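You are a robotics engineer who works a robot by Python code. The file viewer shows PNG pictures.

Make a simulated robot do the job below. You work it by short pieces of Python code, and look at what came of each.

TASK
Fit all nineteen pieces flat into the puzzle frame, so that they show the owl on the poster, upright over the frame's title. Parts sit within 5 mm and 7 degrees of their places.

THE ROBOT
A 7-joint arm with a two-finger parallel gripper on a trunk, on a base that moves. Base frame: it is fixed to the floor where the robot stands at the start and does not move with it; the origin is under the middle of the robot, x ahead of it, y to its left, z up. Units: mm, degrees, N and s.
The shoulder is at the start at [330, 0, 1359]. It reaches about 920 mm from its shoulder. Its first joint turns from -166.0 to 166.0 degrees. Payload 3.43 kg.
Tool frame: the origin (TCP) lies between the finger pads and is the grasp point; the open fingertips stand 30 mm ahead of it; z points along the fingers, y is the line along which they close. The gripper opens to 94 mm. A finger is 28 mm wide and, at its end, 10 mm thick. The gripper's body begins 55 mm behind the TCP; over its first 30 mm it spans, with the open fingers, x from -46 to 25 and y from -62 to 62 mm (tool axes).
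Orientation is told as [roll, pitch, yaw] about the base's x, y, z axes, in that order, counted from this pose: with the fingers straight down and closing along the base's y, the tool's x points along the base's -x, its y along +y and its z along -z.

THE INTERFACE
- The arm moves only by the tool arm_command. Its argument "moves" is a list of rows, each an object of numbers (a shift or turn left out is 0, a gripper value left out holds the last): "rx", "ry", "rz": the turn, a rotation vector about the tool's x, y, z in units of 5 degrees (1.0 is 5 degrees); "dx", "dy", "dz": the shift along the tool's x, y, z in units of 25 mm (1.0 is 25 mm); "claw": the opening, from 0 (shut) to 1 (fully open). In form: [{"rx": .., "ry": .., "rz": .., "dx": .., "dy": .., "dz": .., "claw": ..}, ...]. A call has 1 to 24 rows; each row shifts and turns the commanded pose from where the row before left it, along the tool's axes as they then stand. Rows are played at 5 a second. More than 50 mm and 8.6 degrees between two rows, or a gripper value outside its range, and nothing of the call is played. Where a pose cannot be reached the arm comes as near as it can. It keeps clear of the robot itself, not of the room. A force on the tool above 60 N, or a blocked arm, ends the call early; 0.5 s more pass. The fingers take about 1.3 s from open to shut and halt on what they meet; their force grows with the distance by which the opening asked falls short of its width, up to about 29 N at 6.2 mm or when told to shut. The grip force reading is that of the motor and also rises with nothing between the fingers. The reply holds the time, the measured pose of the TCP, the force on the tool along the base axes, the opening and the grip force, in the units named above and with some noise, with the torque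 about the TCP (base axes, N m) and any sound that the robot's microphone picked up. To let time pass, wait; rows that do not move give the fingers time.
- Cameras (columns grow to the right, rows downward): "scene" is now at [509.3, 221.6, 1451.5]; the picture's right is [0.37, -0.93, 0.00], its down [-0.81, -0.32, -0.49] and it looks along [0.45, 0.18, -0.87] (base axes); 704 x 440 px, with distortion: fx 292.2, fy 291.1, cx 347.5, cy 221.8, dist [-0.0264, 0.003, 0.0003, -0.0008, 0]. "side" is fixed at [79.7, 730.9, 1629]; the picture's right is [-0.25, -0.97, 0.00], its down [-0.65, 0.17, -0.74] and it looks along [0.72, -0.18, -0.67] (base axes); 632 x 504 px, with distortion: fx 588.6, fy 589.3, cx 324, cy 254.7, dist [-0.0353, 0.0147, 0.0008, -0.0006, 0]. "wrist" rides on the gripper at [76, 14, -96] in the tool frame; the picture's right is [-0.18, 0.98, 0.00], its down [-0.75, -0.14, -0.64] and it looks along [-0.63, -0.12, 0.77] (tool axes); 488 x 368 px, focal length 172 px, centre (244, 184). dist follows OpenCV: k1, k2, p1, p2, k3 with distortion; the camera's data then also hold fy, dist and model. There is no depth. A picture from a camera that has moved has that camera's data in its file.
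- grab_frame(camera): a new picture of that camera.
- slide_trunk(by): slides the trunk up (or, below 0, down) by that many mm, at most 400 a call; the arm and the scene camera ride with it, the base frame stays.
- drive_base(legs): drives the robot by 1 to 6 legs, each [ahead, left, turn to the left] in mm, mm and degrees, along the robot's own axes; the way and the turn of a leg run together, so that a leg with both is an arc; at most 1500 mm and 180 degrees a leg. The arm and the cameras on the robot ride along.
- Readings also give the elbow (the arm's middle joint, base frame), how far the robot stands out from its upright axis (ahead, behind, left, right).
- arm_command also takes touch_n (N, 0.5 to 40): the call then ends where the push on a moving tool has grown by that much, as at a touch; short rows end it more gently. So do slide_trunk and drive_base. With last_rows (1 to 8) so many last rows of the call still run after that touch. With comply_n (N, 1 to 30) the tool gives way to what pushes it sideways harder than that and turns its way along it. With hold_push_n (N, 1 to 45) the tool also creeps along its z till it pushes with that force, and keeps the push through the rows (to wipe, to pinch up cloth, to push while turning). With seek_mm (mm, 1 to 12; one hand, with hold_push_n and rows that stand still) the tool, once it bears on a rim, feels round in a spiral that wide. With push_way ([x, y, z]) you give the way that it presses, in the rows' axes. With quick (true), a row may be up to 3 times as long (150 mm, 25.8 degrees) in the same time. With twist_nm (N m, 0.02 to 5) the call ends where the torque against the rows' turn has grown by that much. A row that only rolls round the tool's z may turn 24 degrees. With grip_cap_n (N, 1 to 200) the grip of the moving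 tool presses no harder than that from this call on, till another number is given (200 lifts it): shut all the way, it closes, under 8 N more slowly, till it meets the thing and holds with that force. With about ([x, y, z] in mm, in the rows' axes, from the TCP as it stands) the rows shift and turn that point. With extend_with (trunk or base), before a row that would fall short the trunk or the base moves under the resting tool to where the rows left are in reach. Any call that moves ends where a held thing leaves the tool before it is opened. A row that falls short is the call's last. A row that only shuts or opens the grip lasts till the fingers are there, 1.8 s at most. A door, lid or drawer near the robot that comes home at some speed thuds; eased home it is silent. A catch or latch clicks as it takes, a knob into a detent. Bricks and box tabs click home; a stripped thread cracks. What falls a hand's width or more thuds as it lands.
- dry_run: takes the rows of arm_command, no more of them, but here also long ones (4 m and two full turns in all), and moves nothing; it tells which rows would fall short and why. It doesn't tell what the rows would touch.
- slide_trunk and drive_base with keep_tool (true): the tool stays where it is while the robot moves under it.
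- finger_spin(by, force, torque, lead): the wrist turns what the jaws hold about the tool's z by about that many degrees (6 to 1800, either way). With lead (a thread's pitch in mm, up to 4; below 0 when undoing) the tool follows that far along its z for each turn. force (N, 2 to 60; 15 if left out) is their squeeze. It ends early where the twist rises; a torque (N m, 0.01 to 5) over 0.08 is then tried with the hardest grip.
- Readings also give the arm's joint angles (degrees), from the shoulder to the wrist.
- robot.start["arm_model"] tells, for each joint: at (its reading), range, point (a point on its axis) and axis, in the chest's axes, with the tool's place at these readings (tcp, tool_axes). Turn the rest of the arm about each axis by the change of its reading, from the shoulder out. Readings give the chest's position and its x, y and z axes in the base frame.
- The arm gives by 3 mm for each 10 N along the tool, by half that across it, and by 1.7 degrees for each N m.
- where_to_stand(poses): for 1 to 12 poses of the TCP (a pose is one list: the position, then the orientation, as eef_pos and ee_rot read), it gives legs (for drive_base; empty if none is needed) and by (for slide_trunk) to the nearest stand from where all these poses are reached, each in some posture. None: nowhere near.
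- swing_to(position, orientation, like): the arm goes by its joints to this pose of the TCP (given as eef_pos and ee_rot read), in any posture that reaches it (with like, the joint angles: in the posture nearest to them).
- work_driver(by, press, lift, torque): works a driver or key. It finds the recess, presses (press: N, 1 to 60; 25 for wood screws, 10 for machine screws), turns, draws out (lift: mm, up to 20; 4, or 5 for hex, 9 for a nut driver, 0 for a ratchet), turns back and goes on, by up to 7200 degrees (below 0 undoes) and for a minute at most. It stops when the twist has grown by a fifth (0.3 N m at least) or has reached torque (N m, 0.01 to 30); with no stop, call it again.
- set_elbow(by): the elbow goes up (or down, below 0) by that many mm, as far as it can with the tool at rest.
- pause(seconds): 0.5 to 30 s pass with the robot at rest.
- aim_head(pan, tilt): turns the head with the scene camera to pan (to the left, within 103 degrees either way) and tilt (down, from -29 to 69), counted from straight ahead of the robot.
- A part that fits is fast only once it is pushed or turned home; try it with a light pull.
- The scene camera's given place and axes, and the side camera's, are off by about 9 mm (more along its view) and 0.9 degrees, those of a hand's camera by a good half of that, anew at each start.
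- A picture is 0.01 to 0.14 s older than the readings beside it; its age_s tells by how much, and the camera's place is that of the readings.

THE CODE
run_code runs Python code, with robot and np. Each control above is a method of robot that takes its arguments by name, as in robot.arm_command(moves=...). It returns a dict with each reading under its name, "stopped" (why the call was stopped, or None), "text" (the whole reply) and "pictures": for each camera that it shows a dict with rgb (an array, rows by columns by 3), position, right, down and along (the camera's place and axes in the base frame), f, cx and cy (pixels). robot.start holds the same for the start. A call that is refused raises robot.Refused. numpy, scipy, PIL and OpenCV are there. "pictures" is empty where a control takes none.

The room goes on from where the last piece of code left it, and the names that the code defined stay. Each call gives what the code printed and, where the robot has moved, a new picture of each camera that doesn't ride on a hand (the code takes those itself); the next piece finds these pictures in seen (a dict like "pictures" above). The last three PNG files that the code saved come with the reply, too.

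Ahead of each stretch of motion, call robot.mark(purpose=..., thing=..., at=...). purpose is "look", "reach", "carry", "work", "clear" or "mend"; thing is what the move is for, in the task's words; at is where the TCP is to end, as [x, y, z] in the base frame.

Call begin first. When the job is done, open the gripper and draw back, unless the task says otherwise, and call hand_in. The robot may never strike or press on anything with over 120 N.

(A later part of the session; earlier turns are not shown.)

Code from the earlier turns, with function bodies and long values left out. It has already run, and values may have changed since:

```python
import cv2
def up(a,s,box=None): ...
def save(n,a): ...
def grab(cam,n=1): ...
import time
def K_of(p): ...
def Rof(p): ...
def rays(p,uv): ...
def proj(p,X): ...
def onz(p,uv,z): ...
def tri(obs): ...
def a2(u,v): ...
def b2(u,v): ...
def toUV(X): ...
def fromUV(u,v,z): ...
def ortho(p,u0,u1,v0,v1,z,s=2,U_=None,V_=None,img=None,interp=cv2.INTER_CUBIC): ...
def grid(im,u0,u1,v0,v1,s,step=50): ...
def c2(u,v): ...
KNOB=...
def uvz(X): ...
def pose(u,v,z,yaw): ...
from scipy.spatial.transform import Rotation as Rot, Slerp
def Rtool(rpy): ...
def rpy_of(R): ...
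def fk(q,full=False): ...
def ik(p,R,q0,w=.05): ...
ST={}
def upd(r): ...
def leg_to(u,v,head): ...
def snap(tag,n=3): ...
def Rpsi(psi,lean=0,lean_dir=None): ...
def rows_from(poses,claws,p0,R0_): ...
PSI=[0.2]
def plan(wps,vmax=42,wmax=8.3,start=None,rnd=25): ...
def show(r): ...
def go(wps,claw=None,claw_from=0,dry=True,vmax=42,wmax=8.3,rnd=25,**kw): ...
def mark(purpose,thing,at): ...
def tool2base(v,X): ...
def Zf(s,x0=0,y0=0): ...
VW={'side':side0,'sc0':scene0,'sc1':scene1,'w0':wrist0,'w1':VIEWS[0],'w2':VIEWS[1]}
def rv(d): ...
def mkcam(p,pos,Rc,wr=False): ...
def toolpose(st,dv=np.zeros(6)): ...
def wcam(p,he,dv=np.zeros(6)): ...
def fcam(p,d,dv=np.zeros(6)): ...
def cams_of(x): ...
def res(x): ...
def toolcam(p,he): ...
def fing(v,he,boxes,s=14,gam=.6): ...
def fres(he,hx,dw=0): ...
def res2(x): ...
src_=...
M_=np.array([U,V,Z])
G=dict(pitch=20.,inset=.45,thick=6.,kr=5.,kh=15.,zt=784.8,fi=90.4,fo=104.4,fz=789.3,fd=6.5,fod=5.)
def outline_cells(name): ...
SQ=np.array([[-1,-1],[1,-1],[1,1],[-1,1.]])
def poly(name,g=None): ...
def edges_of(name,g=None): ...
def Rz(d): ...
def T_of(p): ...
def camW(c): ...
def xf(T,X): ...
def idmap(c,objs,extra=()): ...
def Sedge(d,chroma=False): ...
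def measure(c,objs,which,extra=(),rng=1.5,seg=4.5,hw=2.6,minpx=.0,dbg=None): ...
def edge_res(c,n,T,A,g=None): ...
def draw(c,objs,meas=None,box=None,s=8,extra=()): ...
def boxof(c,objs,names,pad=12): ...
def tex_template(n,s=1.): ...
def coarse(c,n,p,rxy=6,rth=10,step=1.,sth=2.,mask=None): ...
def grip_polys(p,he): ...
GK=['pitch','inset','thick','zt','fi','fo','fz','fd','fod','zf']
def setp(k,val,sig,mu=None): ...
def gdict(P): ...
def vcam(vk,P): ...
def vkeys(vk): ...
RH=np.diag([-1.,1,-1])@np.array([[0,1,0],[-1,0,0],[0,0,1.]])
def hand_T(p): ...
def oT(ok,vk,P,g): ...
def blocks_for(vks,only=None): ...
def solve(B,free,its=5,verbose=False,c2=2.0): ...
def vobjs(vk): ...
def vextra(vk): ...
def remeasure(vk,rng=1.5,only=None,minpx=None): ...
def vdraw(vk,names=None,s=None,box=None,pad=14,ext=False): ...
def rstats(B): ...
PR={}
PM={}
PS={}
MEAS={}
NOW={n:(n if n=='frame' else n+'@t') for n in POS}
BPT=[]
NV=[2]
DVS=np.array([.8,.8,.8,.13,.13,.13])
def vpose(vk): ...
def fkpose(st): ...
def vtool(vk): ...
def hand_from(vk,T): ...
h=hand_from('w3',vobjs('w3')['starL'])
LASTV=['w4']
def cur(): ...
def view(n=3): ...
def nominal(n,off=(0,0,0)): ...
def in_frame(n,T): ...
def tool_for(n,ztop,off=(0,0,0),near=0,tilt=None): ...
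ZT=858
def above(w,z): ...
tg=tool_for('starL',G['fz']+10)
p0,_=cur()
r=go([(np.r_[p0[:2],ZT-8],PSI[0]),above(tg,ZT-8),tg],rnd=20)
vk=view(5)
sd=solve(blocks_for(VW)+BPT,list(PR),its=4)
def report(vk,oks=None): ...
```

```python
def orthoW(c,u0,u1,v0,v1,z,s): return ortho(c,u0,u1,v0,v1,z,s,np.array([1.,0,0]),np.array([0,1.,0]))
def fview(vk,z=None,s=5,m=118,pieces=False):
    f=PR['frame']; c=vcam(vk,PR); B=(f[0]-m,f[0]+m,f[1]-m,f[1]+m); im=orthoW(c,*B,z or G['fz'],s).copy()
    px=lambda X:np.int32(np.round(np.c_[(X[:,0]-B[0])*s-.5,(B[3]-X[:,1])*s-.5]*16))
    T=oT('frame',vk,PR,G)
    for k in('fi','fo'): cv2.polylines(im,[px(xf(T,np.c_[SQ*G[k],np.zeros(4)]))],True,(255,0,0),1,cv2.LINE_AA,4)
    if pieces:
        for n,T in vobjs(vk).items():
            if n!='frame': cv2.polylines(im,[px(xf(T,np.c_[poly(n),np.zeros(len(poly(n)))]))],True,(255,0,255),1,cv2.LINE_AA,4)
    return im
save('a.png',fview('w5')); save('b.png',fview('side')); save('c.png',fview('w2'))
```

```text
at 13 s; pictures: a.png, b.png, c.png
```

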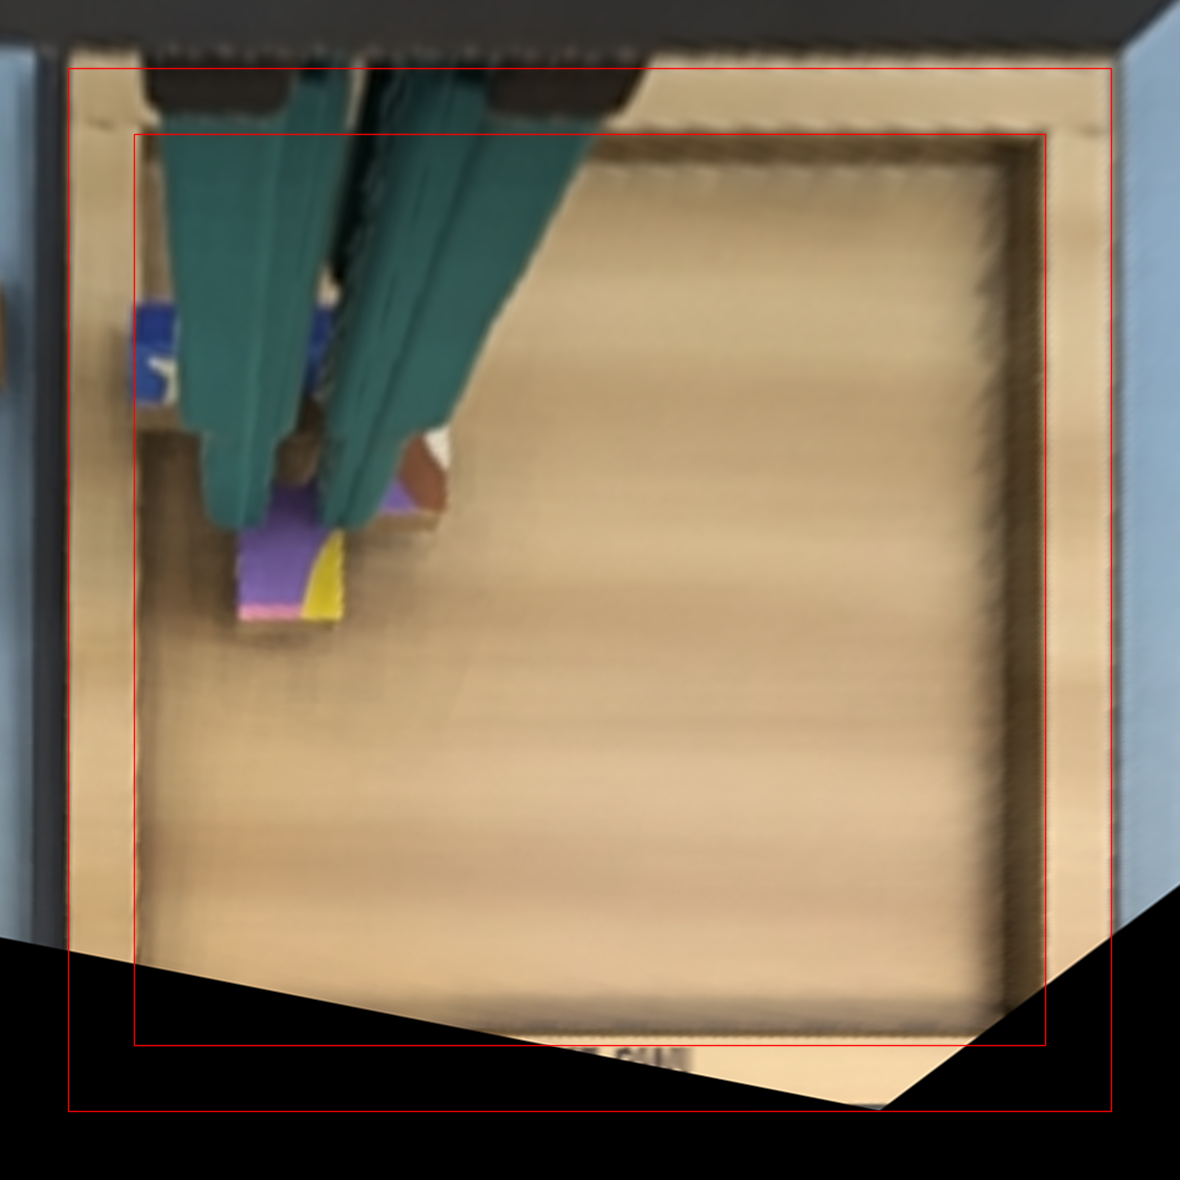

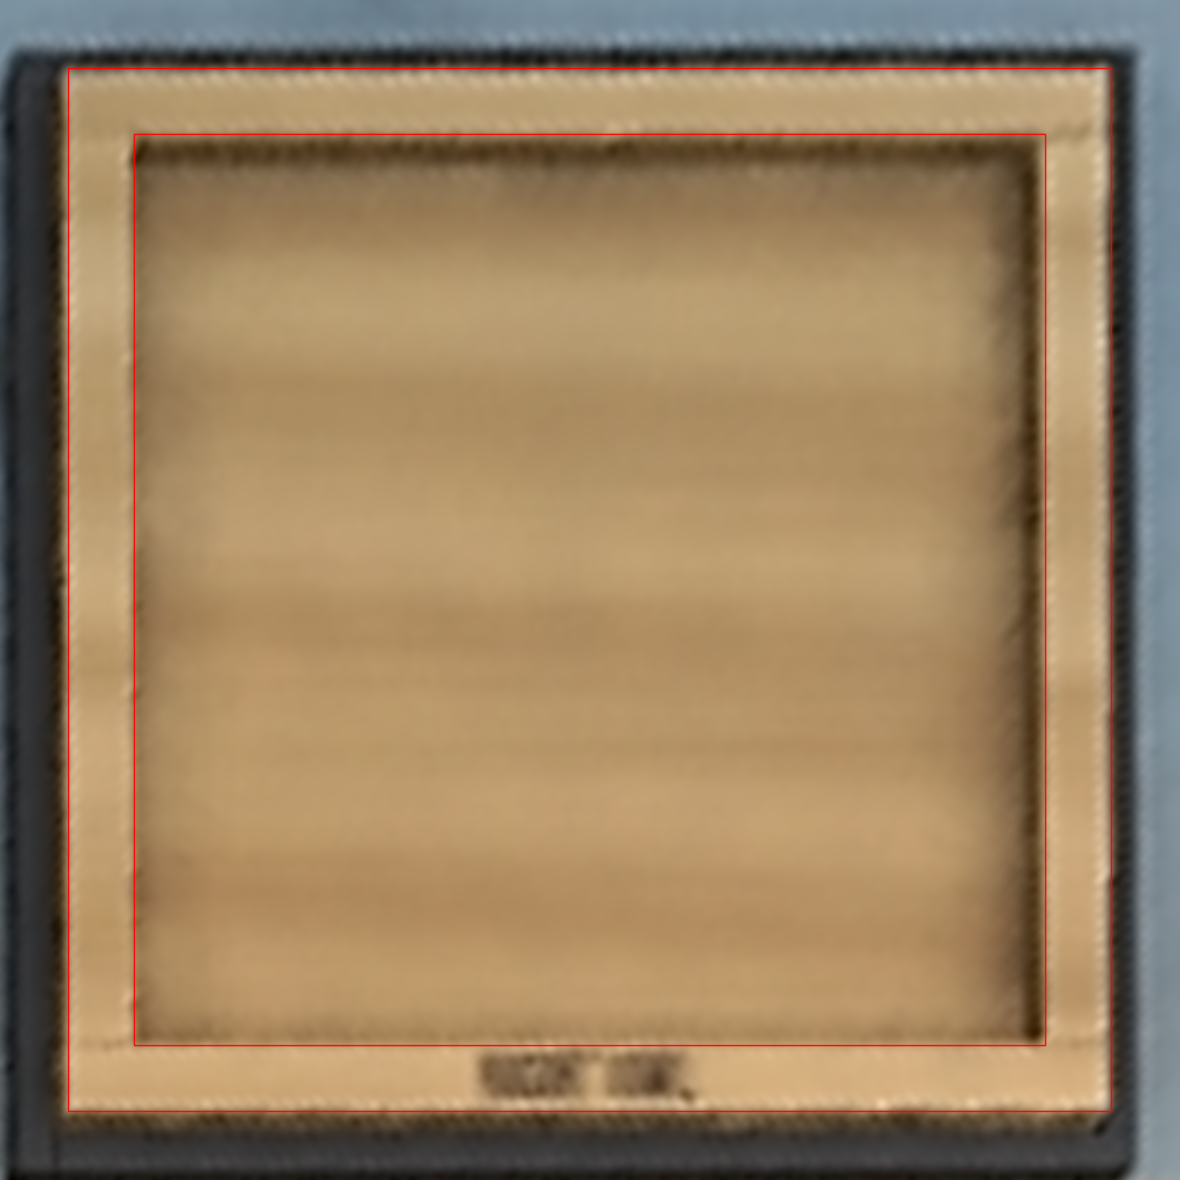

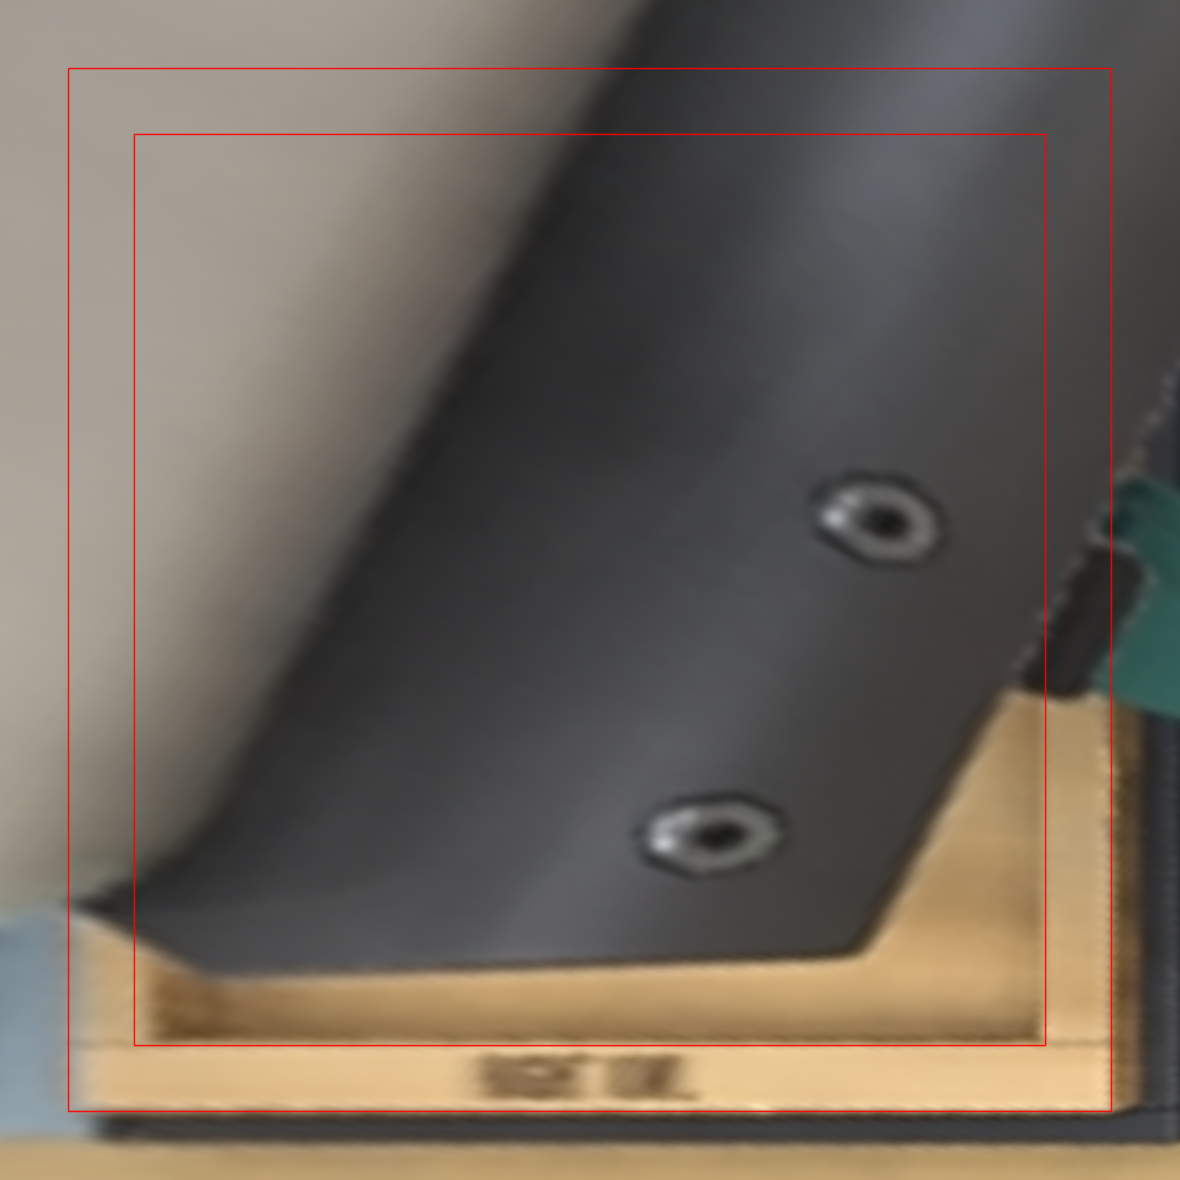

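```python
s_=src_
s_=s_.replace("if ws>5.0: jobs=[(0,p0,0.,2),(1,Q[3],0.,2)]","if ws>WS: jobs=[(0,p0,0.,2)]+([(1,Q[3],0.,2)] if (n!='frame' and n not in HELD) else [])")
s_=s_.replace("elif ws>5: good=","elif ws>WS: good=")
s_=s_.replace("band=(np.abs(al)<=half)&(dd>-hw)&(dd<wd+hw); m=band&good&~bad",
 "band=(np.abs(al)<=half)&(dd>-(min(hw,ws-1.1) if bot else hw))&(dd<(min(hw,ws-1.1) if (ws>WS and not bot) else wd+hw)); m=band&good&~bad")
s_=s_.replace("sg=np.hypot(2.0*np.sqrt(var/cu),.07)","sg=np.hypot(2.0*np.sqrt(var/cu),.07 if nlay==2 else .12); dY=I[dd[m]<dl-1,0].mean()-I[dd[m]>dl+.8,0].mean() if ((dd[m]<dl-1).any() and (dd[m]>dl+.8).any()) else 0")
s_=s_.replace("ws,tot[i]/m.sum()))","ws,dY,tot[i]/m.sum()))")
i0=s_.index('def measure'); i1=s_.index('def edge_res'); WS=3.2; HELD=set(); exec(s_[i0:i1]); MEASURE_SRC=s_[i0:i1]
def clean(A):
    keep=np.ones(len(A),bool)
    for j,b in set(zip(A[:,0],A[:,2])):
        k=np.where((A[:,0]==j)&(A[:,2]==b))[0]
        if len(k)<4: continue
        t,d,sg=A[k,1],A[k,8],A[k,7]; best=None
        sl=[0]+[(d[q]-d[p])/(t[q]-t[p]) for p in range(0,len(k),max(1,len(k)//8)) for q in range(p+max(2,len(k)//3),len(k),max(1,len(k)//8))]
        s0=np.median(sl) if len(k)>7 else 0; r=d-s0*t; r-=np.median(r); keep[k]=np.abs(r)<np.maximum(.4,2*sg)
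    return A[keep]
def whiten(A,k_=1.2):
    W=np.diag(1/(A[:,7]*k_))
    for j,b in set(zip(A[:,0],A[:,2])):
        k=np.where((A[:,0]==j)&(A[:,2]==b))[0]; ws=np.median(A[k,10]); se=.3 if .15<ws<2 else (.2 if (b or .15<ws<WS) else .11)
        iw=1/(A[k,7]*k_); w=iw/np.linalg.norm(iw); be=1-1/np.sqrt(1+se**2*(iw**2).sum())
        W[np.ix_(k,k)]=(np.eye(len(k))-be*np.outer(w,w))*iw[None]
    return W
def blocks_for(vks,only=None):
    B=[]
    for vk in vks:
        for ok,A in MEAS.get(vk,{}).items():
            if only is not None and ok not in only: continue
            W=whiten(A,1.2 if vk[0]=='w' else 2.5)
            def f(P,vk=vk,ok=ok,A=A,W=W):
                g=gdict(P)
                if vk[0]!='w': g['fi']+=P['bias'][0]; g['fo']+=P['bias'][1]
                return W@edge_res(vcam(vk,P),ok.split('@')[0],oT(ok,vk,P,g),A,g)
            B.append((f,vkeys(vk)+['g',ok]+([] if vk[0]=='w' else ['bias']),(vk,ok)))
    return B
def remeasure(vk,rng=1.5,only=None,minpx=None):
    inst={ok.split('@')[0]:ok for ok in VW[vk]['inst']}; c=vcam(vk,PR); ob=vobjs(vk)
    HELD.clear(); HELD.update(n for n,ok in inst.items() if '@h' in ok)
    which=[n for n in inst if (only is None or inst[n] in only) and inst[n] not in VW[vk].get('skip',())]
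    m=measure(c,ob,which,vextra(vk),rng=rng,minpx=(.45 if vk[0]=='w' else .25) if minpx is None else minpx)
    d=MEAS.setdefault(vk,{})
    for n in which:
        d.pop(inst[n],None)
        if n in m and len(m[n])>=3: d[inst[n]]=clean(m[n])
PR['g'][4]=90.4; PR['g'][5]=104.4; PR['g'][7]=7; PR['frame'][1]+=.5; PR['dv:w5'][:]=[-.2,.8,.3,.1,.1,-.2]; G.update(gdict(PR))
PM['g'][2]=7; PM['g'][7]=7
for rng in (2.5,1.5,1.2):
    for k in VW:
        if k!='w0': remeasure(k,rng)
    sd=solve(blocks_for(VW)+BPT,list(PR),its=4)
for k in ['g','he','frame','starL@h','starL@t','U@t','dv:w5']: print(k,PR[k],sd[k])
print(in_frame('starL',vobjs('w5')['starL']))
for k in('w2','w3','w4','w5'): report(k)
save('a.png',fview('w5')); save('b.png',vdraw('w5',s=3))
```

```text
g [ 20.01   0.53   7.27 784.55  90.82 104.12 789.6    7.     5.   788.8 ] [0.03 0.03 0.11 0.64 0.16 0.16 0.64 1.   1.5  5.  ]
he [ 3.18  0.52 -6.94  0.06 -0.14  0.31] [0.38 0.25 0.53 0.09 0.08 0.07]
frame [-298.63  939.17   -0.02] [0.45 0.47 0.08]
starL@h [-0.16 -0.24 32.54  0.72  0.01  0.09] [0.35 0.15 0.59 0.24 0.28 0.26]
starL@t [-104.17  901.6    67.32] [0.4  0.42 0.21]
U@t [-76.97 995.34 -88.34] [0.4  0.44 0.15]
dv:w5 [-0.45  0.78  1.02  0.06  0.01 -0.08] [0.5  0.5  0.39 0.07 0.09 0.06]
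[ -1.27  -1.37   0.55 799.08]
w2 U@t 0:n1 -0.65±0.00 w-2 | 1:n8 +0.11±0.10 w3 | 1b:n6 -0.23±0.08 w3 | 2:n2 -0.48±0.27 w1 | 3:n4 +0.06±0.04 w-4 | 4:n2 -0.39±0.27 w1 | 5:n4 +0.14±0.04 w4 | 5b:n4 -0.30±0.12 w4 | 6:n2 -0.12±0.04 w1 | 7:n3 +0.23±0.15 w-4
w2 starL@t 0:n2 -0.39±0.07 w3 | 0b:n4 +0.09±0.09 w3 | 1:n6 +0.20±0.15 w-1 | 2:n4 -0.04±0.03 w2 | 3:n3 +0.07±0.06 w-0 | 4:n4 +0.13±0.10 w3 | 5:n2 -0.05±0.13 w-1 | 6:n3 +0.06±0.20 w-3 | 8:n2 -0.02±0.05 w-4 | 9:n3 -0.04±0.19 w-1
w2 frame 1:n11 +0.01±0.08 w-4 | 2:n10 +0.17±0.05 w1 | 4:n19 +0.05±0.12 w-1 | 5:n15 +0.37±0.11 w3
w3 U@t 0:n3 +0.03±0.04 w-2 | 1:n10 +0.04±0.12 w5 | 1b:n10 -0.08±0.11 w5 | 2:n2 -0.14±0.30 w1 | 3:n5 +0.09±0.02 w-5 | 4:n2 -0.13±0.37 w2 | 5:n5 +0.05±0.04 w6 | 5b:n5 -0.08±0.03 w6 | 6:n3 +0.49±0.24 w0 | 7:n4 +0.19±0.18 w-6
w3 starL@t 1:n4 -0.02±0.10 w0 | 2:n5 +0.07±0.08 w3 | 2b:n5 -0.33±0.16 w3 | 3:n3 +0.11±0.04 w-2 | 5:n1 -0.27±0.00 w-2 | 7:n1 -0.41±0.00 w-1 | 8:n4 -0.03±0.08 w-4
w3 frame 4:n1 -0.01±0.00 w-1 | 5:n5 -0.01±0.02 w4
w4 U@t 0:n3 +0.10±0.08 w-2 | 1:n10 +0.03±0.10 w5 | 1b:n10 -0.11±0.07 w5 | 2:n2 -0.28±0.25 w0 | 3:n5 +0.09±0.02 w-5 | 4:n1 -0.00±0.00 w2 | 5:n5 +0.05±0.02 w6 | 5b:n5 -0.10±0.05 w6 | 6:n3 +0.52±0.17 w0 | 7:n4 +0.14±0.18 w-6
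w4 starL@h 0:n1 -0.58±0.00 w4 | 1:n3 +0.20±0.08 w0 | 2:n5 +0.18±0.12 w3 | 3:n3 +0.02±0.06 w-2 | 4:n2 -0.61±0.09 w4 | 5:n1 -0.33±0.00 w-2 | 8:n1 -0.05±0.00 w-4 | 9:n3 -0.31±0.13 w-1
w4 frame 4:n1 -0.01±0.00 w-1 | 5:n5 +0.00±0.04 w4
w5 moon@t 2:n1 -0.01±0.00 w-5 | 3:n4 -0.19±0.22 w5 | 3b:n4 +0.32±0.08 w5
w5 leaf@t 2:n2 -0.09±0.04 w-5 | 3:n6 -0.01±0.33 w4 | 3b:n7 +0.06±0.08 w4 | 4:n1 -0.41±0.00 w4 | 4b:n2 +0.16±0.05 w4
w5 stars@t 0:n6 -0.22±0.08 w-4 | 1:n2 -0.15±0.03 w6 | 1b:n2 +0.05±0.05 w6 | 2:n2 +0.05±0.04 w-4 | 3:n7 -0.01±0.23 w-7 | 4:n8 -0.22±0.14 w4 | 4b:n8 +0.29±0.12 w4 | 5:n2 -0.20±0.02 w-6 | 6:n4 -0.13±0.13 w4 | 6b:n4 +0.49±0.03 w4 | 7:n8 -0.27±0.17 w5 | 7b:n8 +0.25±0.06 w5
w5 flow@t 0:n5 +0.15±0.15 w-4 | 1:n1 +0.76±0.00 w4 | 1b:n3 -0.31±0.39 w4 | 2:n3 -0.08±0.23 w3 | 2b:n2 +0.12±0.06 w3 | 3:n3 -0.48±0.11 w4 | 3b:n4 -0.18±0.04 w4 | 4:n3 +0.13±0.07 w2 | 5:n2 -0.14±0.04 w-4 | 6:n2 -0.04±0.16 w3 | 7:n2 -0.10±0.01 w-4
w5 branch@t 0:n8 +0.12±0.13 w-6 | 1:n3 -0.03±0.07 w-4 | 2:n5 -0.06±0.05 w-6 | 4:n4 -0.19±0.38 w5 | 4b:n10 +0.04±0.14 w5 | 5:n10 +0.04±0.23 w2
w5 U@t 0:n3 -0.05±0.04 w7 | 0b:n4 +0.05±0.04 w7 | 1:n3 +0.15±0.01 w3 | 3:n2 +0.00±0.11 w-3 | 7:n2 +0.06±0.10 w-3
w5 starL@h 0:n1 -0.61±0.00 w4 | 1:n3 +0.21±0.10 w0 | 2:n5 +0.16±0.05 w3 | 3:n3 +0.25±0.06 w-2 | 4:n2 -0.40±0.20 w4 | 5:n1 -0.26±0.00 w-2
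w5 frame 0:n12 +0.07±0.11 w4 | 1:n45 +0.08±0.09 w6 | 2:n26 -0.00±0.10 w3 | 3:n15 -0.09±0.29 w1 | 5:n42 +0.12±0.08 w-5 | 7:n45 +0.23±0.12 w-1
at 13 s; pictures: a.png, b.png
```

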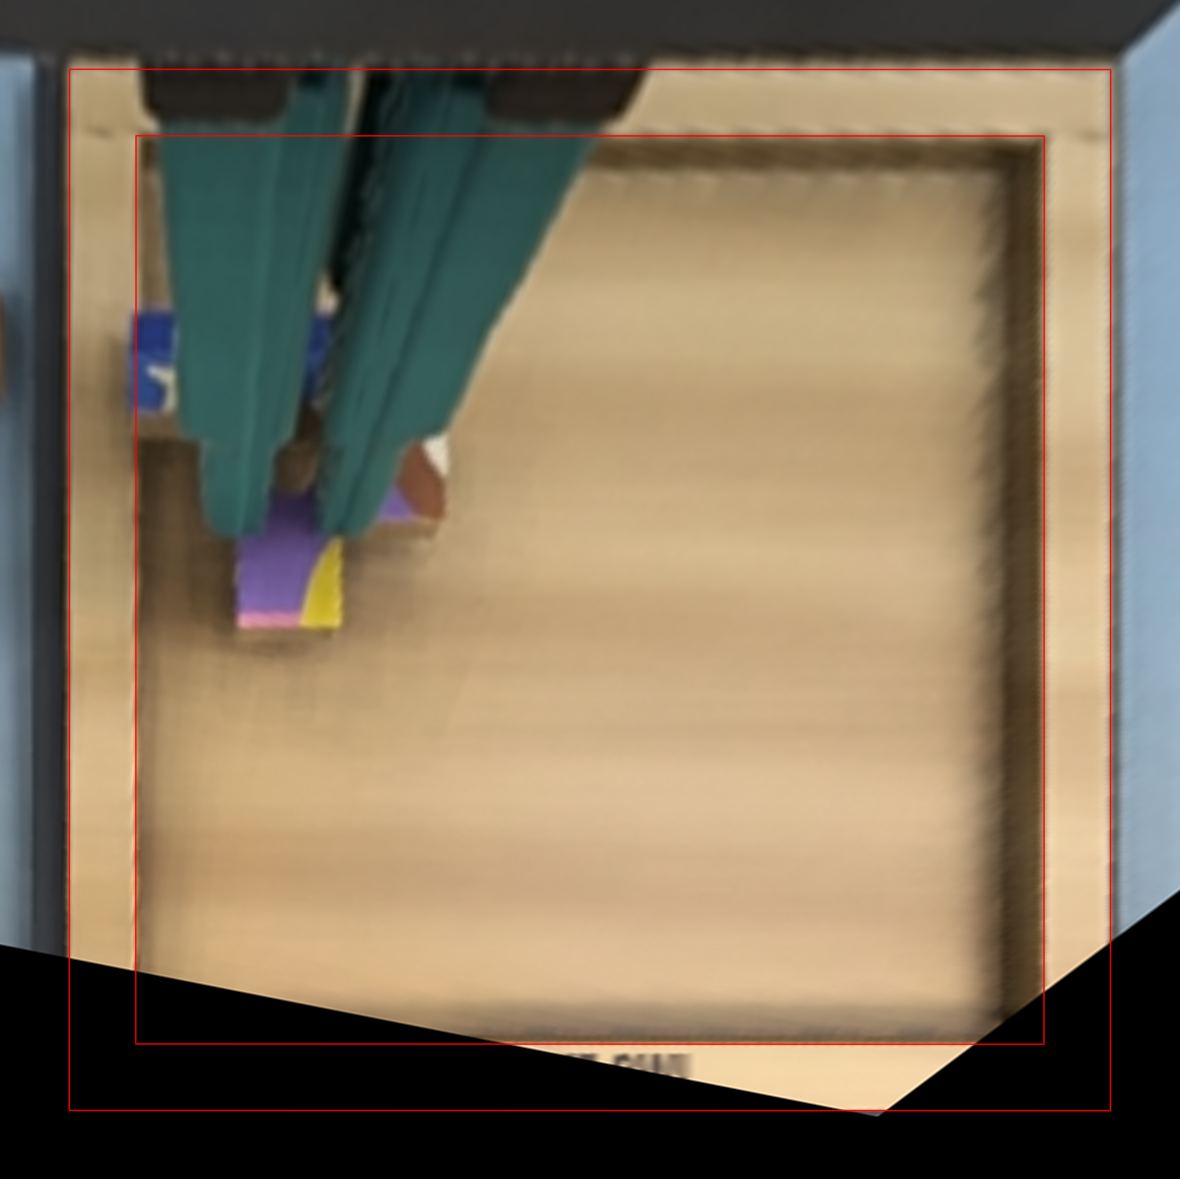

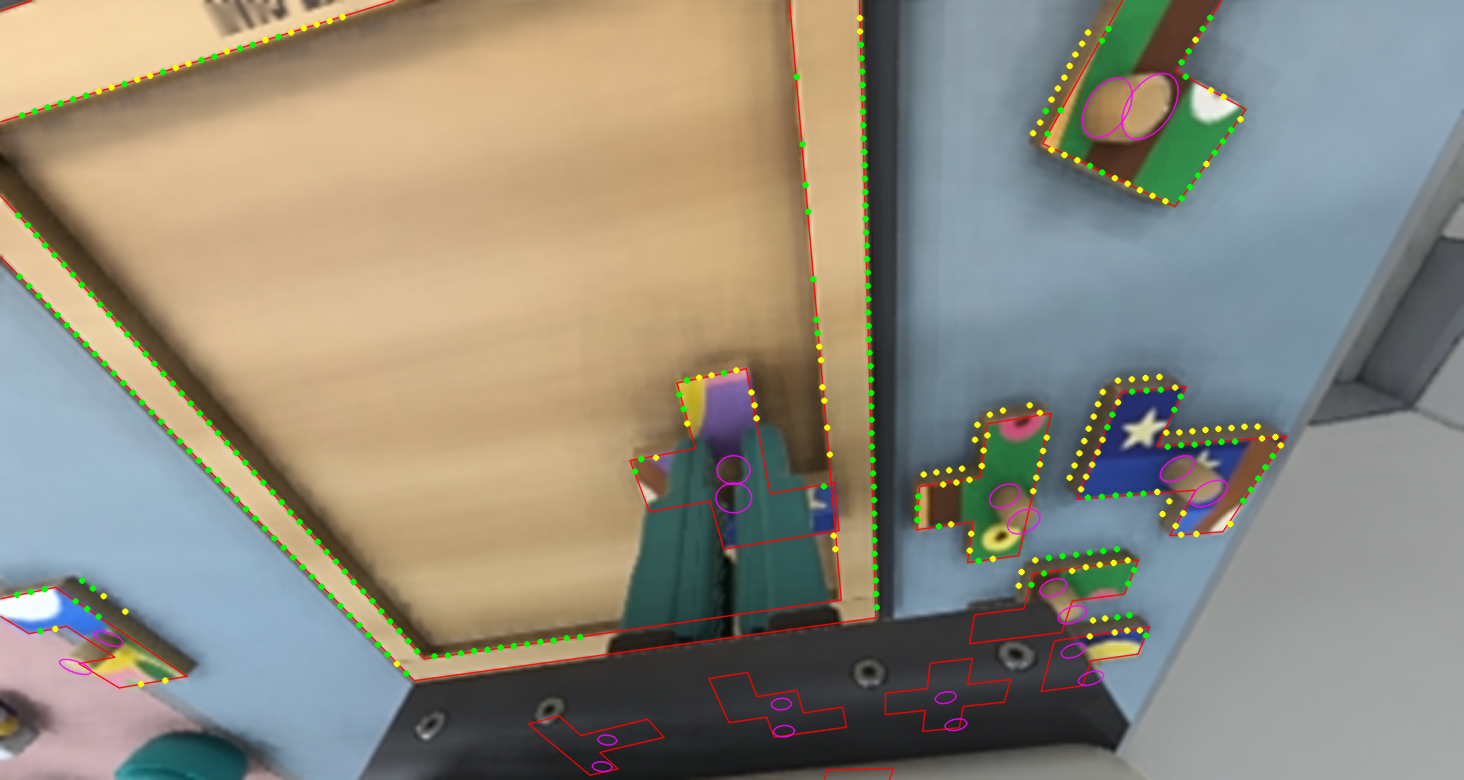

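```python
def resid_table(vks):
    rows=[]; g=gdict(PR)
    for vk in vks:
        c=vcam(vk,PR)
        for ok,A in MEAS[vk].items():
            r=-edge_res(c,ok.split('@')[0],oT(ok,vk,PR,g),A,g)
            rows.append(np.c_[r,A[:,7],A[:,10],A[:,11],A[:,2],np.full(len(A),ok=='frame'),A[:,5:7]])
    return np.concatenate(rows)
def biasplot(vks):
    Rr=resid_table(vks)
    for nm,k in dict(far=(Rr[:,2]<.15)&(Rr[:,4]==0),three=(Rr[:,2]>=.15)&(Rr[:,2]<=WS)&(Rr[:,4]==0),near=(Rr[:,2]>WS)&(Rr[:,4]==0),bot=Rr[:,4]==1).items():
        k=k&(Rr[:,5]==0); s=[]
        for a,b in [(-200,-40),(-40,-20),(-20,0),(0,20),(20,40),(40,80),(80,200)]:
            kk=k&(Rr[:,3]>a)&(Rr[:,3]<=b)
            if kk.sum()>2: s.append(f'[{a},{b}] n{kk.sum()} {np.median(Rr[kk,0]):+.2f}±{Rr[kk,0].std():.2f}')
        print(nm,' '.join(s))
    print('rms',np.sqrt(np.mean(np.minimum(Rr[Rr[:,5]==0,0]**2,.36))),'mad',np.median(np.abs(Rr[Rr[:,5]==0,0])),(Rr[:,5]==0).sum())
WV=['w1','w2','w3','w4','w5']
biasplot(WV)
GAM=[1.0]
exec(MEASURE_SRC.replace("img=c.get('f32',c['rgb']).astype(np.float32)@YCC.T.astype(np.float32)","img=(128+128/GAM[0]*((c.get('f32',c['rgb']).astype(np.float32)/128)**GAM[0]-1))@YCC.T.astype(np.float32)"))
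import copy
PR0=copy.deepcopy(PR)
free=[k for k in PR if not k.startswith('pt') and k not in('side','scene','bias','dv:side','dv:sc0','dv:sc1','dv:w0')]
for gm in(1.,1.5,2.2):
    GAM[0]=gm; PR.update(copy.deepcopy(PR0)); G.update(gdict(PR))
    for rep in range(2):
        for k in WV: remeasure(k,1.3)
        sd=solve(blocks_for(WV)+BPT[-1:],free,its=3)
    print('gamma',gm,PR['g'],PR['starL@h'],in_frame('starL',vobjs('w5')['starL'])); biasplot(WV)
```

```text
far [-200,-40] n37 -0.09±0.13 [-40,-20] n44 +0.04±0.15 [-20,0] n22 +0.04±0.12 [0,20] n7 +0.18±0.11 [20,40] n11 +0.23±0.15 [40,80] n14 +0.14±0.29 [80,200] n13 +0.09±0.13
three [-40,-20] n9 -0.12±0.29 [-20,0] n6 -0.13±0.27 [0,20] n15 +0.07±0.28 [20,40] n6 +0.09±0.16 [40,80] n27 +0.02±0.42 [80,200] n16 +0.14±0.12
near [-200,-40] n6 -0.31±0.12 [-40,-20] n11 -0.31±0.16 [-20,0] n19 -0.42±0.26 [0,20] n7 -0.24±0.12 [20,40] n9 +0.08±0.11 [40,80] n16 +0.11±0.18 [80,200] n49 +0.06±0.13
bot [-200,-40] n20 -0.03±0.18 [-40,-20] n55 -0.08±0.19 [-20,0] n30 +0.11±0.22 [0,20] n10 +0.11±0.38
rms 0.22944886663933067 mad 0.12102750177894096 459
gamma 1.0 [ 20.01   0.55   7.32 784.47  90.67 104.06 789.63   7.     5.   788.8 ] [-0.15 -0.26 32.52  0.74  0.01  0.1 ] [ -1.2   -1.28   0.51 799.19]
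far [-200,-40] n38 -0.07±0.14 [-40,-20] n45 +0.05±0.14 [-20,0] n22 +0.02±0.13 [0,20] n7 +0.18±0.09 [20,40] n13 +0.20±0.25 [40,80] n12 +0.15±0.17 [80,200] n13 +0.08±0.13
three [-40,-20] n8 -0.24±0.31 [-20,0] n6 -0.05±0.26 [0,20] n14 +0.13±0.28 [20,40] n6 +0.10±0.15 [40,80] n30 +0.07±0.39 [80,200] n16 +0.16±0.10
near [-200,-40] n6 -0.30±0.12 [-40,-20] n12 -0.30±0.20 [-20,0] n19 -0.36±0.28 [0,20] n6 -0.21±0.08 [20,40] n10 +0.08±0.11 [40,80] n13 +0.11±0.09 [80,200] n47 +0.07±0.13
bot [-200,-40] n20 -0.06±0.18 [-40,-20] n55 -0.07±0.20 [-20,0] n29 +0.21±0.20 [0,20] n10 +0.17±0.22
rms 0.22265193100107697 mad 0.1329913194541677 458
gamma 1.5 [ 20.01   0.54   7.44 784.51  90.7  103.96 789.58   7.     5.   788.8 ] [-0.15 -0.24 32.47  0.67  0.02  0.12] [ -1.22  -1.33   0.45 799.15]
far [-200,-40] n31 -0.08±0.12 [-40,-20] n37 +0.00±0.13 [-20,0] n36 +0.04±0.11 [0,20] n10 +0.17±0.13 [20,40] n8 +0.15±0.19 [40,80] n10 +0.16±0.31 [80,200] n19 +0.07±0.15
three [-40,-20] n6 -0.11±0.25 [-20,0] n8 -0.16±0.21 [0,20] n17 +0.06±0.19 [20,40] n5 +0.07±0.10 [40,80] n18 +0.10±0.33 [80,200] n23 +0.07±0.27
near [-40,-20] n14 -0.20±0.15 [-20,0] n21 -0.32±0.26 [0,20] n10 -0.07±0.12 [20,40] n9 +0.04±0.08 [40,80] n14 +0.11±0.09 [80,200] n49 +0.06±0.13
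bot [-200,-40] n12 -0.07±0.15 [-40,-20] n58 -0.05±0.17 [-20,0] n36 +0.12±0.19 [0,20] n9 +0.06±0.37
rms 0.19805323280503992 mad 0.10607064247428541 461
gamma 2.2 [ 20.01   0.55   7.59 784.61  90.88 103.8  789.43   7.     5.   788.8 ] [-0.17 -0.22 32.41  0.59  0.03  0.11] [ -1.22  -1.57   0.42 799.02]
far [-200,-40] n20 -0.02±0.08 [-40,-20] n35 -0.04±0.14 [-20,0] n46 +0.04±0.13 [0,20] n14 +0.07±0.28 [20,40] n7 -0.07±0.18 [40,80] n9 +0.10±0.27 [80,200] n21 +0.01±0.17
three [-20,0] n11 -0.20±0.21 [0,20] n15 -0.04±0.23 [20,40] n10 -0.01±0.10 [40,80] n9 +0.04±0.13 [80,200] n23 +0.05±0.29
near [-20,0] n32 -0.23±0.22 [0,20] n14 -0.03±0.21 [20,40] n8 -0.05±0.23 [40,80] n12 +0.11±0.09 [80,200] n29 +0.06±0.16
bot [-200,-40] n4 +0.20±0.32 [-40,-20] n59 -0.04±0.15 [-20,0] n46 +0.10±0.14 [0,20] n6 -0.09±0.17
rms 0.18782799311836285 mad 0.09401348687976913 464
at 13 s; pictures: none, as the robot has not moved
```

```python
GAM[0]=1.9
EXTRA=[]
def tie_level(ok,vk,key,sz=.15,st=.15):
    def f(P):
        g=gdict(P); R,t=oT(ok,vk,P,g); return np.r_[(t[2]-g[key])/sz,np.degrees(R[:2,2])/st]
    EXTRA.append((f,['g',ok,'dv:'+vk],(vk,ok,'tie')))
tie_level('starL@h','w4','zt')
for k in WV: remeasure(k,1.3)
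sd=solve(blocks_for(VW)+BPT+EXTRA,list(PR),its=4)
print(PR['g'],PR['he'],PR['starL@h'],PR['frame']); e=in_frame('starL',vobjs('w5')['starL']); print(e)
def steps(targets,**kw):
    p0,Rc=cur(); poses=[(t[0],rv(t[2])@Rpsi(t[1])) for t in targets]
    rows=rows_from(poses,[None]*len(poses),p0,Rc)
    r=upd(robot.arm_command(moves=rows,**kw)); PSI[0]=targets[-1][1]; show(r); return r
z0=e[3]
r=steps([tool_for('starL',z) for z in [z0,z0-.5,z0-3,z0-5.5,z0-7,z0-8,z0-9,z0-10,z0-11,z0-12]],touch_n=2.5); print(r['text'])
vk=view(5)
for rng in(2.5,1.2):
    remeasure(vk,rng); sd=solve(blocks_for([vk]),['dv:'+vk])
print(vpose(vk),sd); print(in_frame('starL',vobjs(vk)['starL'])); report(vk,['frame','starL@h'])
save('a.png',vdraw(vk,s=3)); save('b.png',vdraw(vk,['starL'],pad=30))
```

```text
[ 20.01   0.55   7.55 784.67  90.94 103.93 789.57   7.     5.   788.8 ] [ 3.11  0.49 -6.87  0.07 -0.13  0.32] [-0.2  -0.26 32.56  0.54 -0.05  0.06] [-298.65  939.28   -0.04]
[ -1.18  -1.46   0.39 799.01]
t 15.2 uvz [-357.96  960.2   824.7 ] rot [-0.2, -0.2, 21.0] F [-0.6, -0.3, 0.2] w 8.8 28.4 q [-96.6, 85.2, 122.0, 101.3, -77.8, -59.7, -8.6] elb [-433.3  687.4 1200.6] STOP stopped in row 10: the force on the tool changed by as much as was asked; the commanded pose now lies on the row's line, as far along as the tool got []
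time: 15.2
eef_pos: [761.0, 686.3, 824.7]
ee_rot: [-0.2, -0.2, 21.0]
contact_force: [-0.6, -0.3, 0.2]
torque: [0.03, 0.03, 0.03]
gripper_width: 8.8
gripper_force: 28.4
joint angles: [-96.6, 85.2, 122.0, 101.3, -77.8, -59.7, -8.6]
elbow: [479.6, 655.9, 1200.6]
joints allow a turn about the tool's z of: [80.0, -200.0]
trunk travel left (down, up): [-446.0, 164.0]
robot x, y, heading: [320.5, 191.7, 21.7]
stands out: [650.0, 450.0, 445.0, 322.0]
chest position: [626.4, 315.8, 1252.0]
chest axes: [[0.9285, 0.3712, -0.0001], [-0.3712, 0.9285, -0.0001], [0.0, 0.0002, 1.0]]
head pan, tilt: [21.6, 60.7]
stopped in row 10: the force on the tool changed by as much as was asked; the commanded pose now lies on the row's line, as far along as the tool got
(array([-359.33,  960.2 ,  822.69]), array([-0.07, -0.23, 20.95])) {'dv:w6': array([0.05, 0.05, 0.04, 0.02, 0.04, 0.01])}
[ -0.39   1.21  -0.07 790.13]
w6 starL@h 0:n1 -0.36±0.00 w4 | 1:n3 -0.06±0.05 w0 | 2:n5 +0.13±0.04 w3 | 3:n3 +0.16±0.07 w-2 | 4:n1 -0.26±0.00 w4 | 5:n1 -0.22±0.00 w-3 | 8:n1 +0.01±0.00 w-5
w6 frame 0:n10 +0.13±0.07 w4 | 1:n19 -0.02±0.08 w6 | 2:n17 +0.06±0.09 w4 | 3:n31 -0.69±0.38 w1 | 5:n14 +0.13±0.07 w-4 | 7:n43 +0.05±0.12 w-1
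at 15 s; pictures: scene, side, a.png, b.png
```

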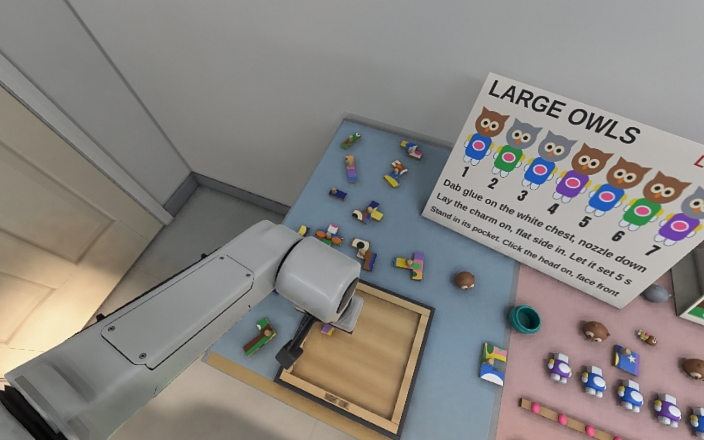

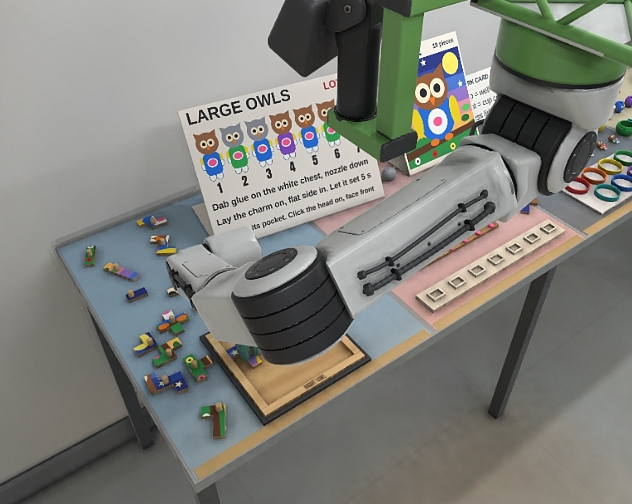

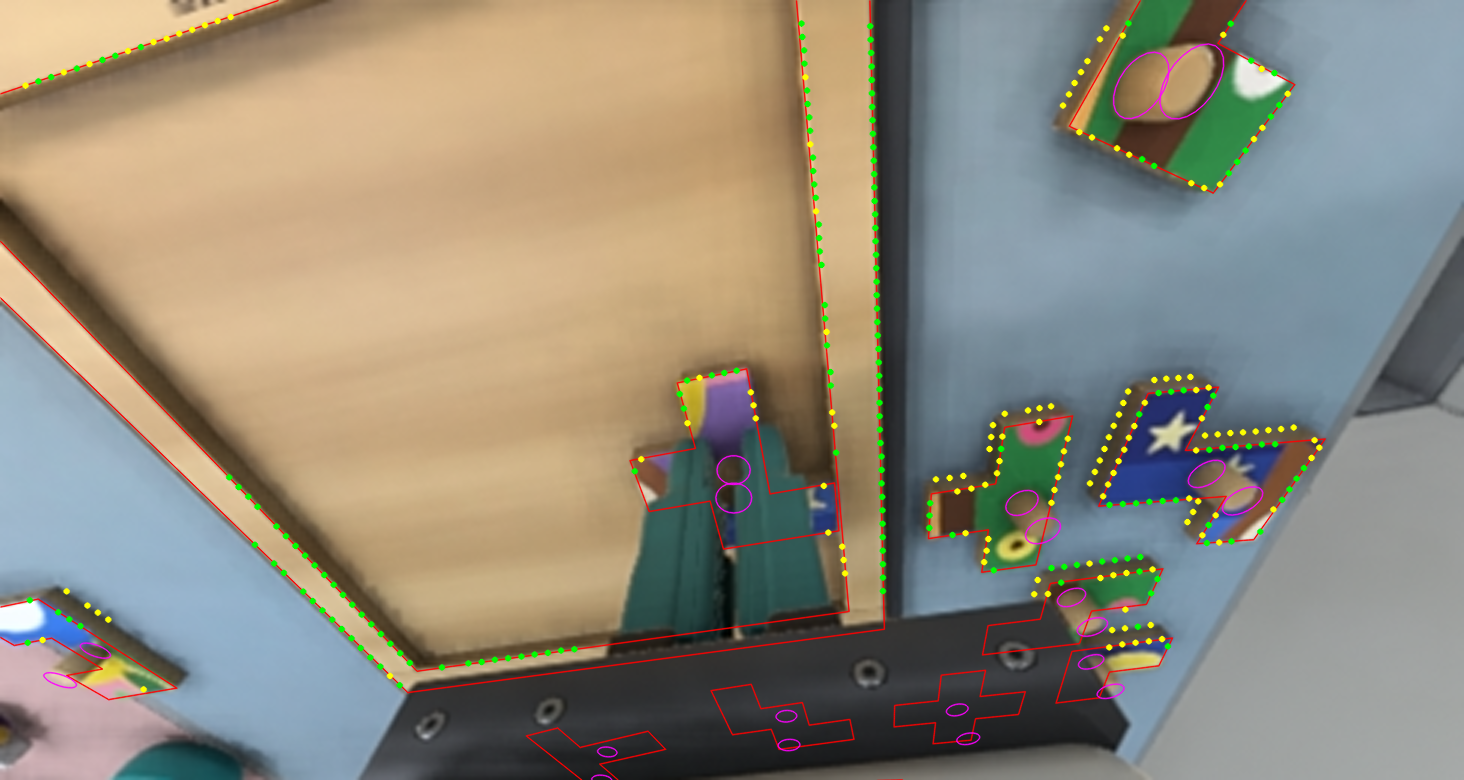

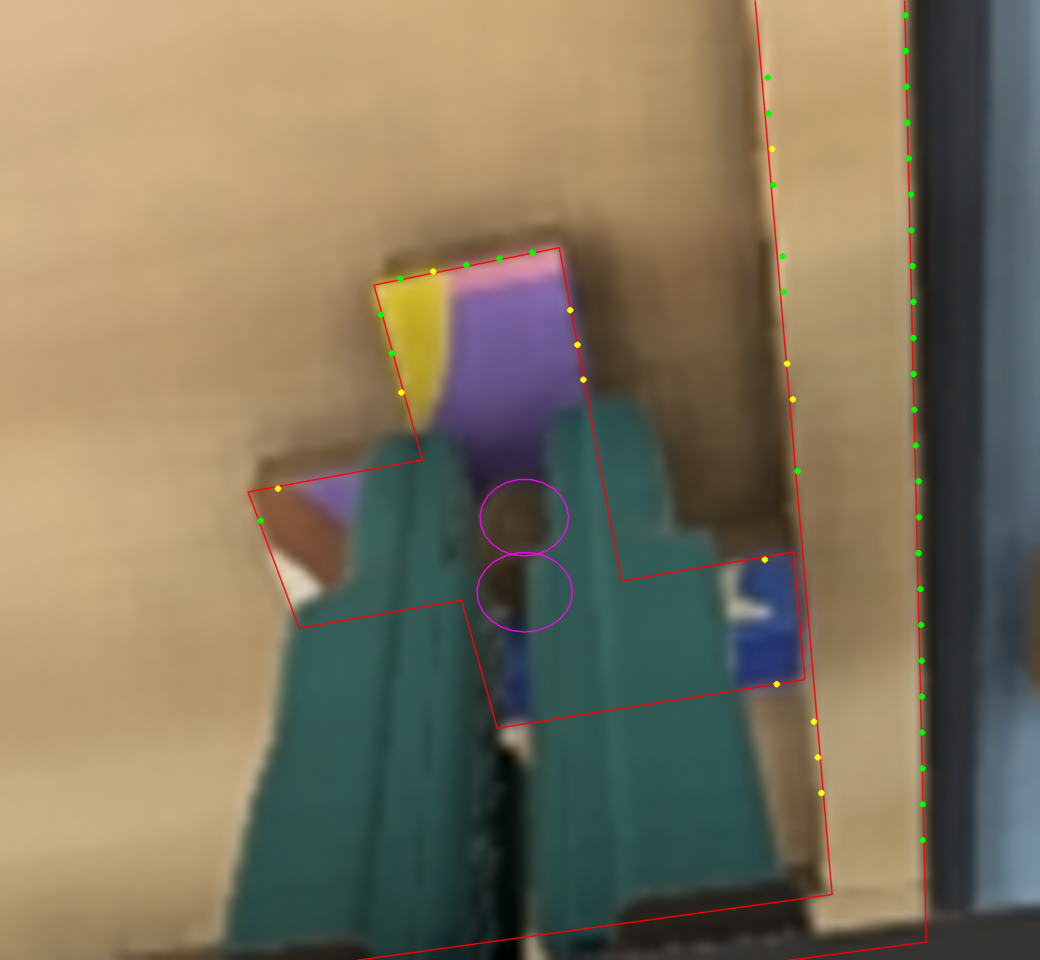

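```python
def whiten(A,k_=1.2):
    W=np.diag(1/(A[:,7]*k_))
    for j,b in set(zip(A[:,0],A[:,2])):
        k=np.where((A[:,0]==j)&(A[:,2]==b))[0]; ws=np.median(A[k,10]); se=.3 if .15<ws<2 else (.18 if (b or .15<ws<WS) else (.14 if ws>WS else .11))
        iw=1/(A[k,7]*k_); w=iw/np.linalg.norm(iw); be=1-1/np.sqrt(1+se**2*(iw**2).sum())
        W[np.ix_(k,k)]=(np.eye(len(k))-be*np.outer(w,w))*iw[None]
    return W
def remeasure(vk,rng=1.5,only=None,minpx=None):
    inst={ok.split('@')[0]:ok for ok in VW[vk]['inst']}; c=vcam(vk,PR); ob=vobjs(vk)
    HELD.clear(); HELD.update(n for n,ok in inst.items() if '@h' in ok)
    which=[n for n in inst if (only is None or inst[n] in only) and inst[n] not in VW[vk].get('skip',())]
    m=measure(c,ob,which,vextra(vk),rng=rng,minpx=(.35 if vk[0]=='w' else .25) if minpx is None else minpx)
    d=MEAS.setdefault(vk,{})
    for n in which:
        d.pop(inst[n],None)
        if n not in m: continue
        A=m[n]
        if n=='frame' and vk[0]=='w': A=A[(A[:,10]<.15)|(A[:,10]>2.6)]
        if len(A)>=3: d[inst[n]]=clean(A)
WV=[k for k in VW if k[0]=='w' and k!='w0']
for k in WV: remeasure(k,1.3)
t=time.time(); sd=solve(blocks_for(VW)+BPT+EXTRA,list(PR),its=4); print(time.time()-t)
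print(PR['g'],PR['he'],PR['starL@h'],PR['frame'])
for k in('w5','w6'): print(in_frame('starL',vobjs(k)['starL']),vpose(k))
e=in_frame('starL',vobjs('w6')['starL'])
TRK=[]
def locate(vk,free=(),rngs=(2.5,1.2),others=()):
    for rng in rngs:
        remeasure(vk,rng); vks=[vk]+list(others); sd=solve(blocks_for(vks)+[b for b in EXTRA if b[2][0] in vks],['dv:'+vk]+list(free))
    return sd
tg=tool_for('starL',e[3]+.1); pa,Ra=cur(); tg=(tg[0],tg[1],np.degrees(Rot.from_matrix(Ra@Rpsi(rpy_of(Ra)[2]-21.6).T).as_rotvec()))
r=steps([tg]); vk=view(5); locate(vk)
print('cmd',M_@(tg[0]-pa),'got',vpose(vk)[0]-M_@pa,vpose(vk)); print(in_frame('starL',vobjs(vk)['starL']))
```

```text
4.316579341888428
[ 20.01   0.56   7.62 785.28  90.84 103.89 790.13   7.     5.   788.8 ] [ 3.2   0.49 -6.9   0.05 -0.13  0.34] [-0.07 -0.22 32.35  0.62 -0.03  0.1 ] [-298.29  939.19   -0.02]
[ -1.21  -1.42   0.46 799.56] (array([-359.53,  957.69,  831.92]), array([ 0.32, -0.06, 21.42]))
[ -0.49   1.24  -0.03 790.6 ] (array([-359.06,  960.24,  822.96]), array([-0.12, -0.26, 20.93]))
t 15.8 uvz [-358.5   959.12  823.2 ] rot [-0.2, -0.2, 21.0] F [0.3, 0.4, -0.1] w 8.8 29.4 q [-96.8, 85.2, 122.1, 101.6, -77.6, -59.6, -8.7] elb [-428.9  688.9 1203.2]   []
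cmd [ 0.56 -1.09  0.1 ] got [ 0.35 -0.92  0.02] (array([-358.71,  959.32,  822.97]), array([-0.11, -0.27, 20.9 ]))
[ -0.15   0.33  -0.06 790.62]
at 16 s; pictures: scene, side
```

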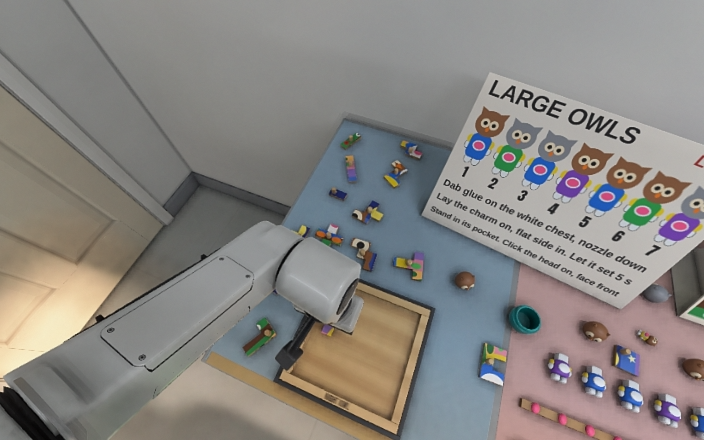

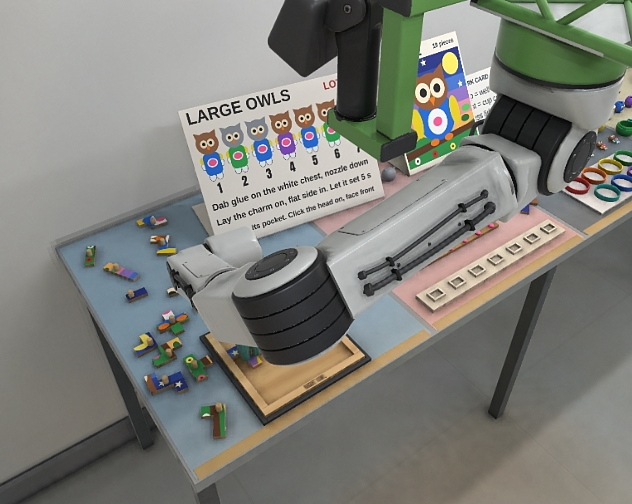

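```python
def shift_row(duv,dth=0):
    _,R=cur(); d=R.T@(M_.T@np.array(duv,float))/25; w=R.T@np.array([0,0,dth])/5
    return {k:float(round(x,5)) for k,x in zip(('dx','dy','dz','rx','ry','rz'),np.r_[d,w])}
e=in_frame('starL',vobjs(LASTV[0])['starL']); T=vobjs(LASTV[0])['starL']
mark('clear','puzzle piece with the left star',cur()[0]+[0,0,30])
r=upd(robot.arm_command(moves=[shift_row([-e[0],-e[1],0]),dict(claw=18/94)])); show(r)
nm=nominal('starL'); setp('starL@f',nm,np.array([1,1,1.5])); NOW['starL']='starL@f'; PR['g'][-1]=PM['g'][-1]=790.5; G['zf']=790.5
vk=view(5); sd=locate(vk,['starL@f'])
print(in_frame('starL',vobjs(vk)['starL']),sd['starL@f']); report(vk,['starL@f'])
save('b.png',vdraw(vk,['starL'],pad=30))
```

```text
t 16.7 uvz [-358.22  960.63  822.3 ] rot [-0.3, 0.2, 20.9] F [-1.7, 0.7, 1.1] w 18.1 0.5 q [-96.5, 85.2, 122.1, 101.2, -78.1, -60.0, -8.4] elb [-431.1  687.7 1198.4]   []
[ -0.27   0.05  -0.21 790.5 ] [0.17 0.11 0.37]
w8 starL@f 1:n3 +0.02±0.05 w0 | 2:n5 +0.04±0.03 w3 | 2b:n5 -0.14±0.05 w3 | 3:n3 +0.05±0.06 w-2 | 4b:n1 -0.02±0.00 w4 | 5:n1 -0.24±0.00 w-3 | 8:n2 -0.04±0.02 w-5
at 17 s; pictures: scene, side, b.png
```

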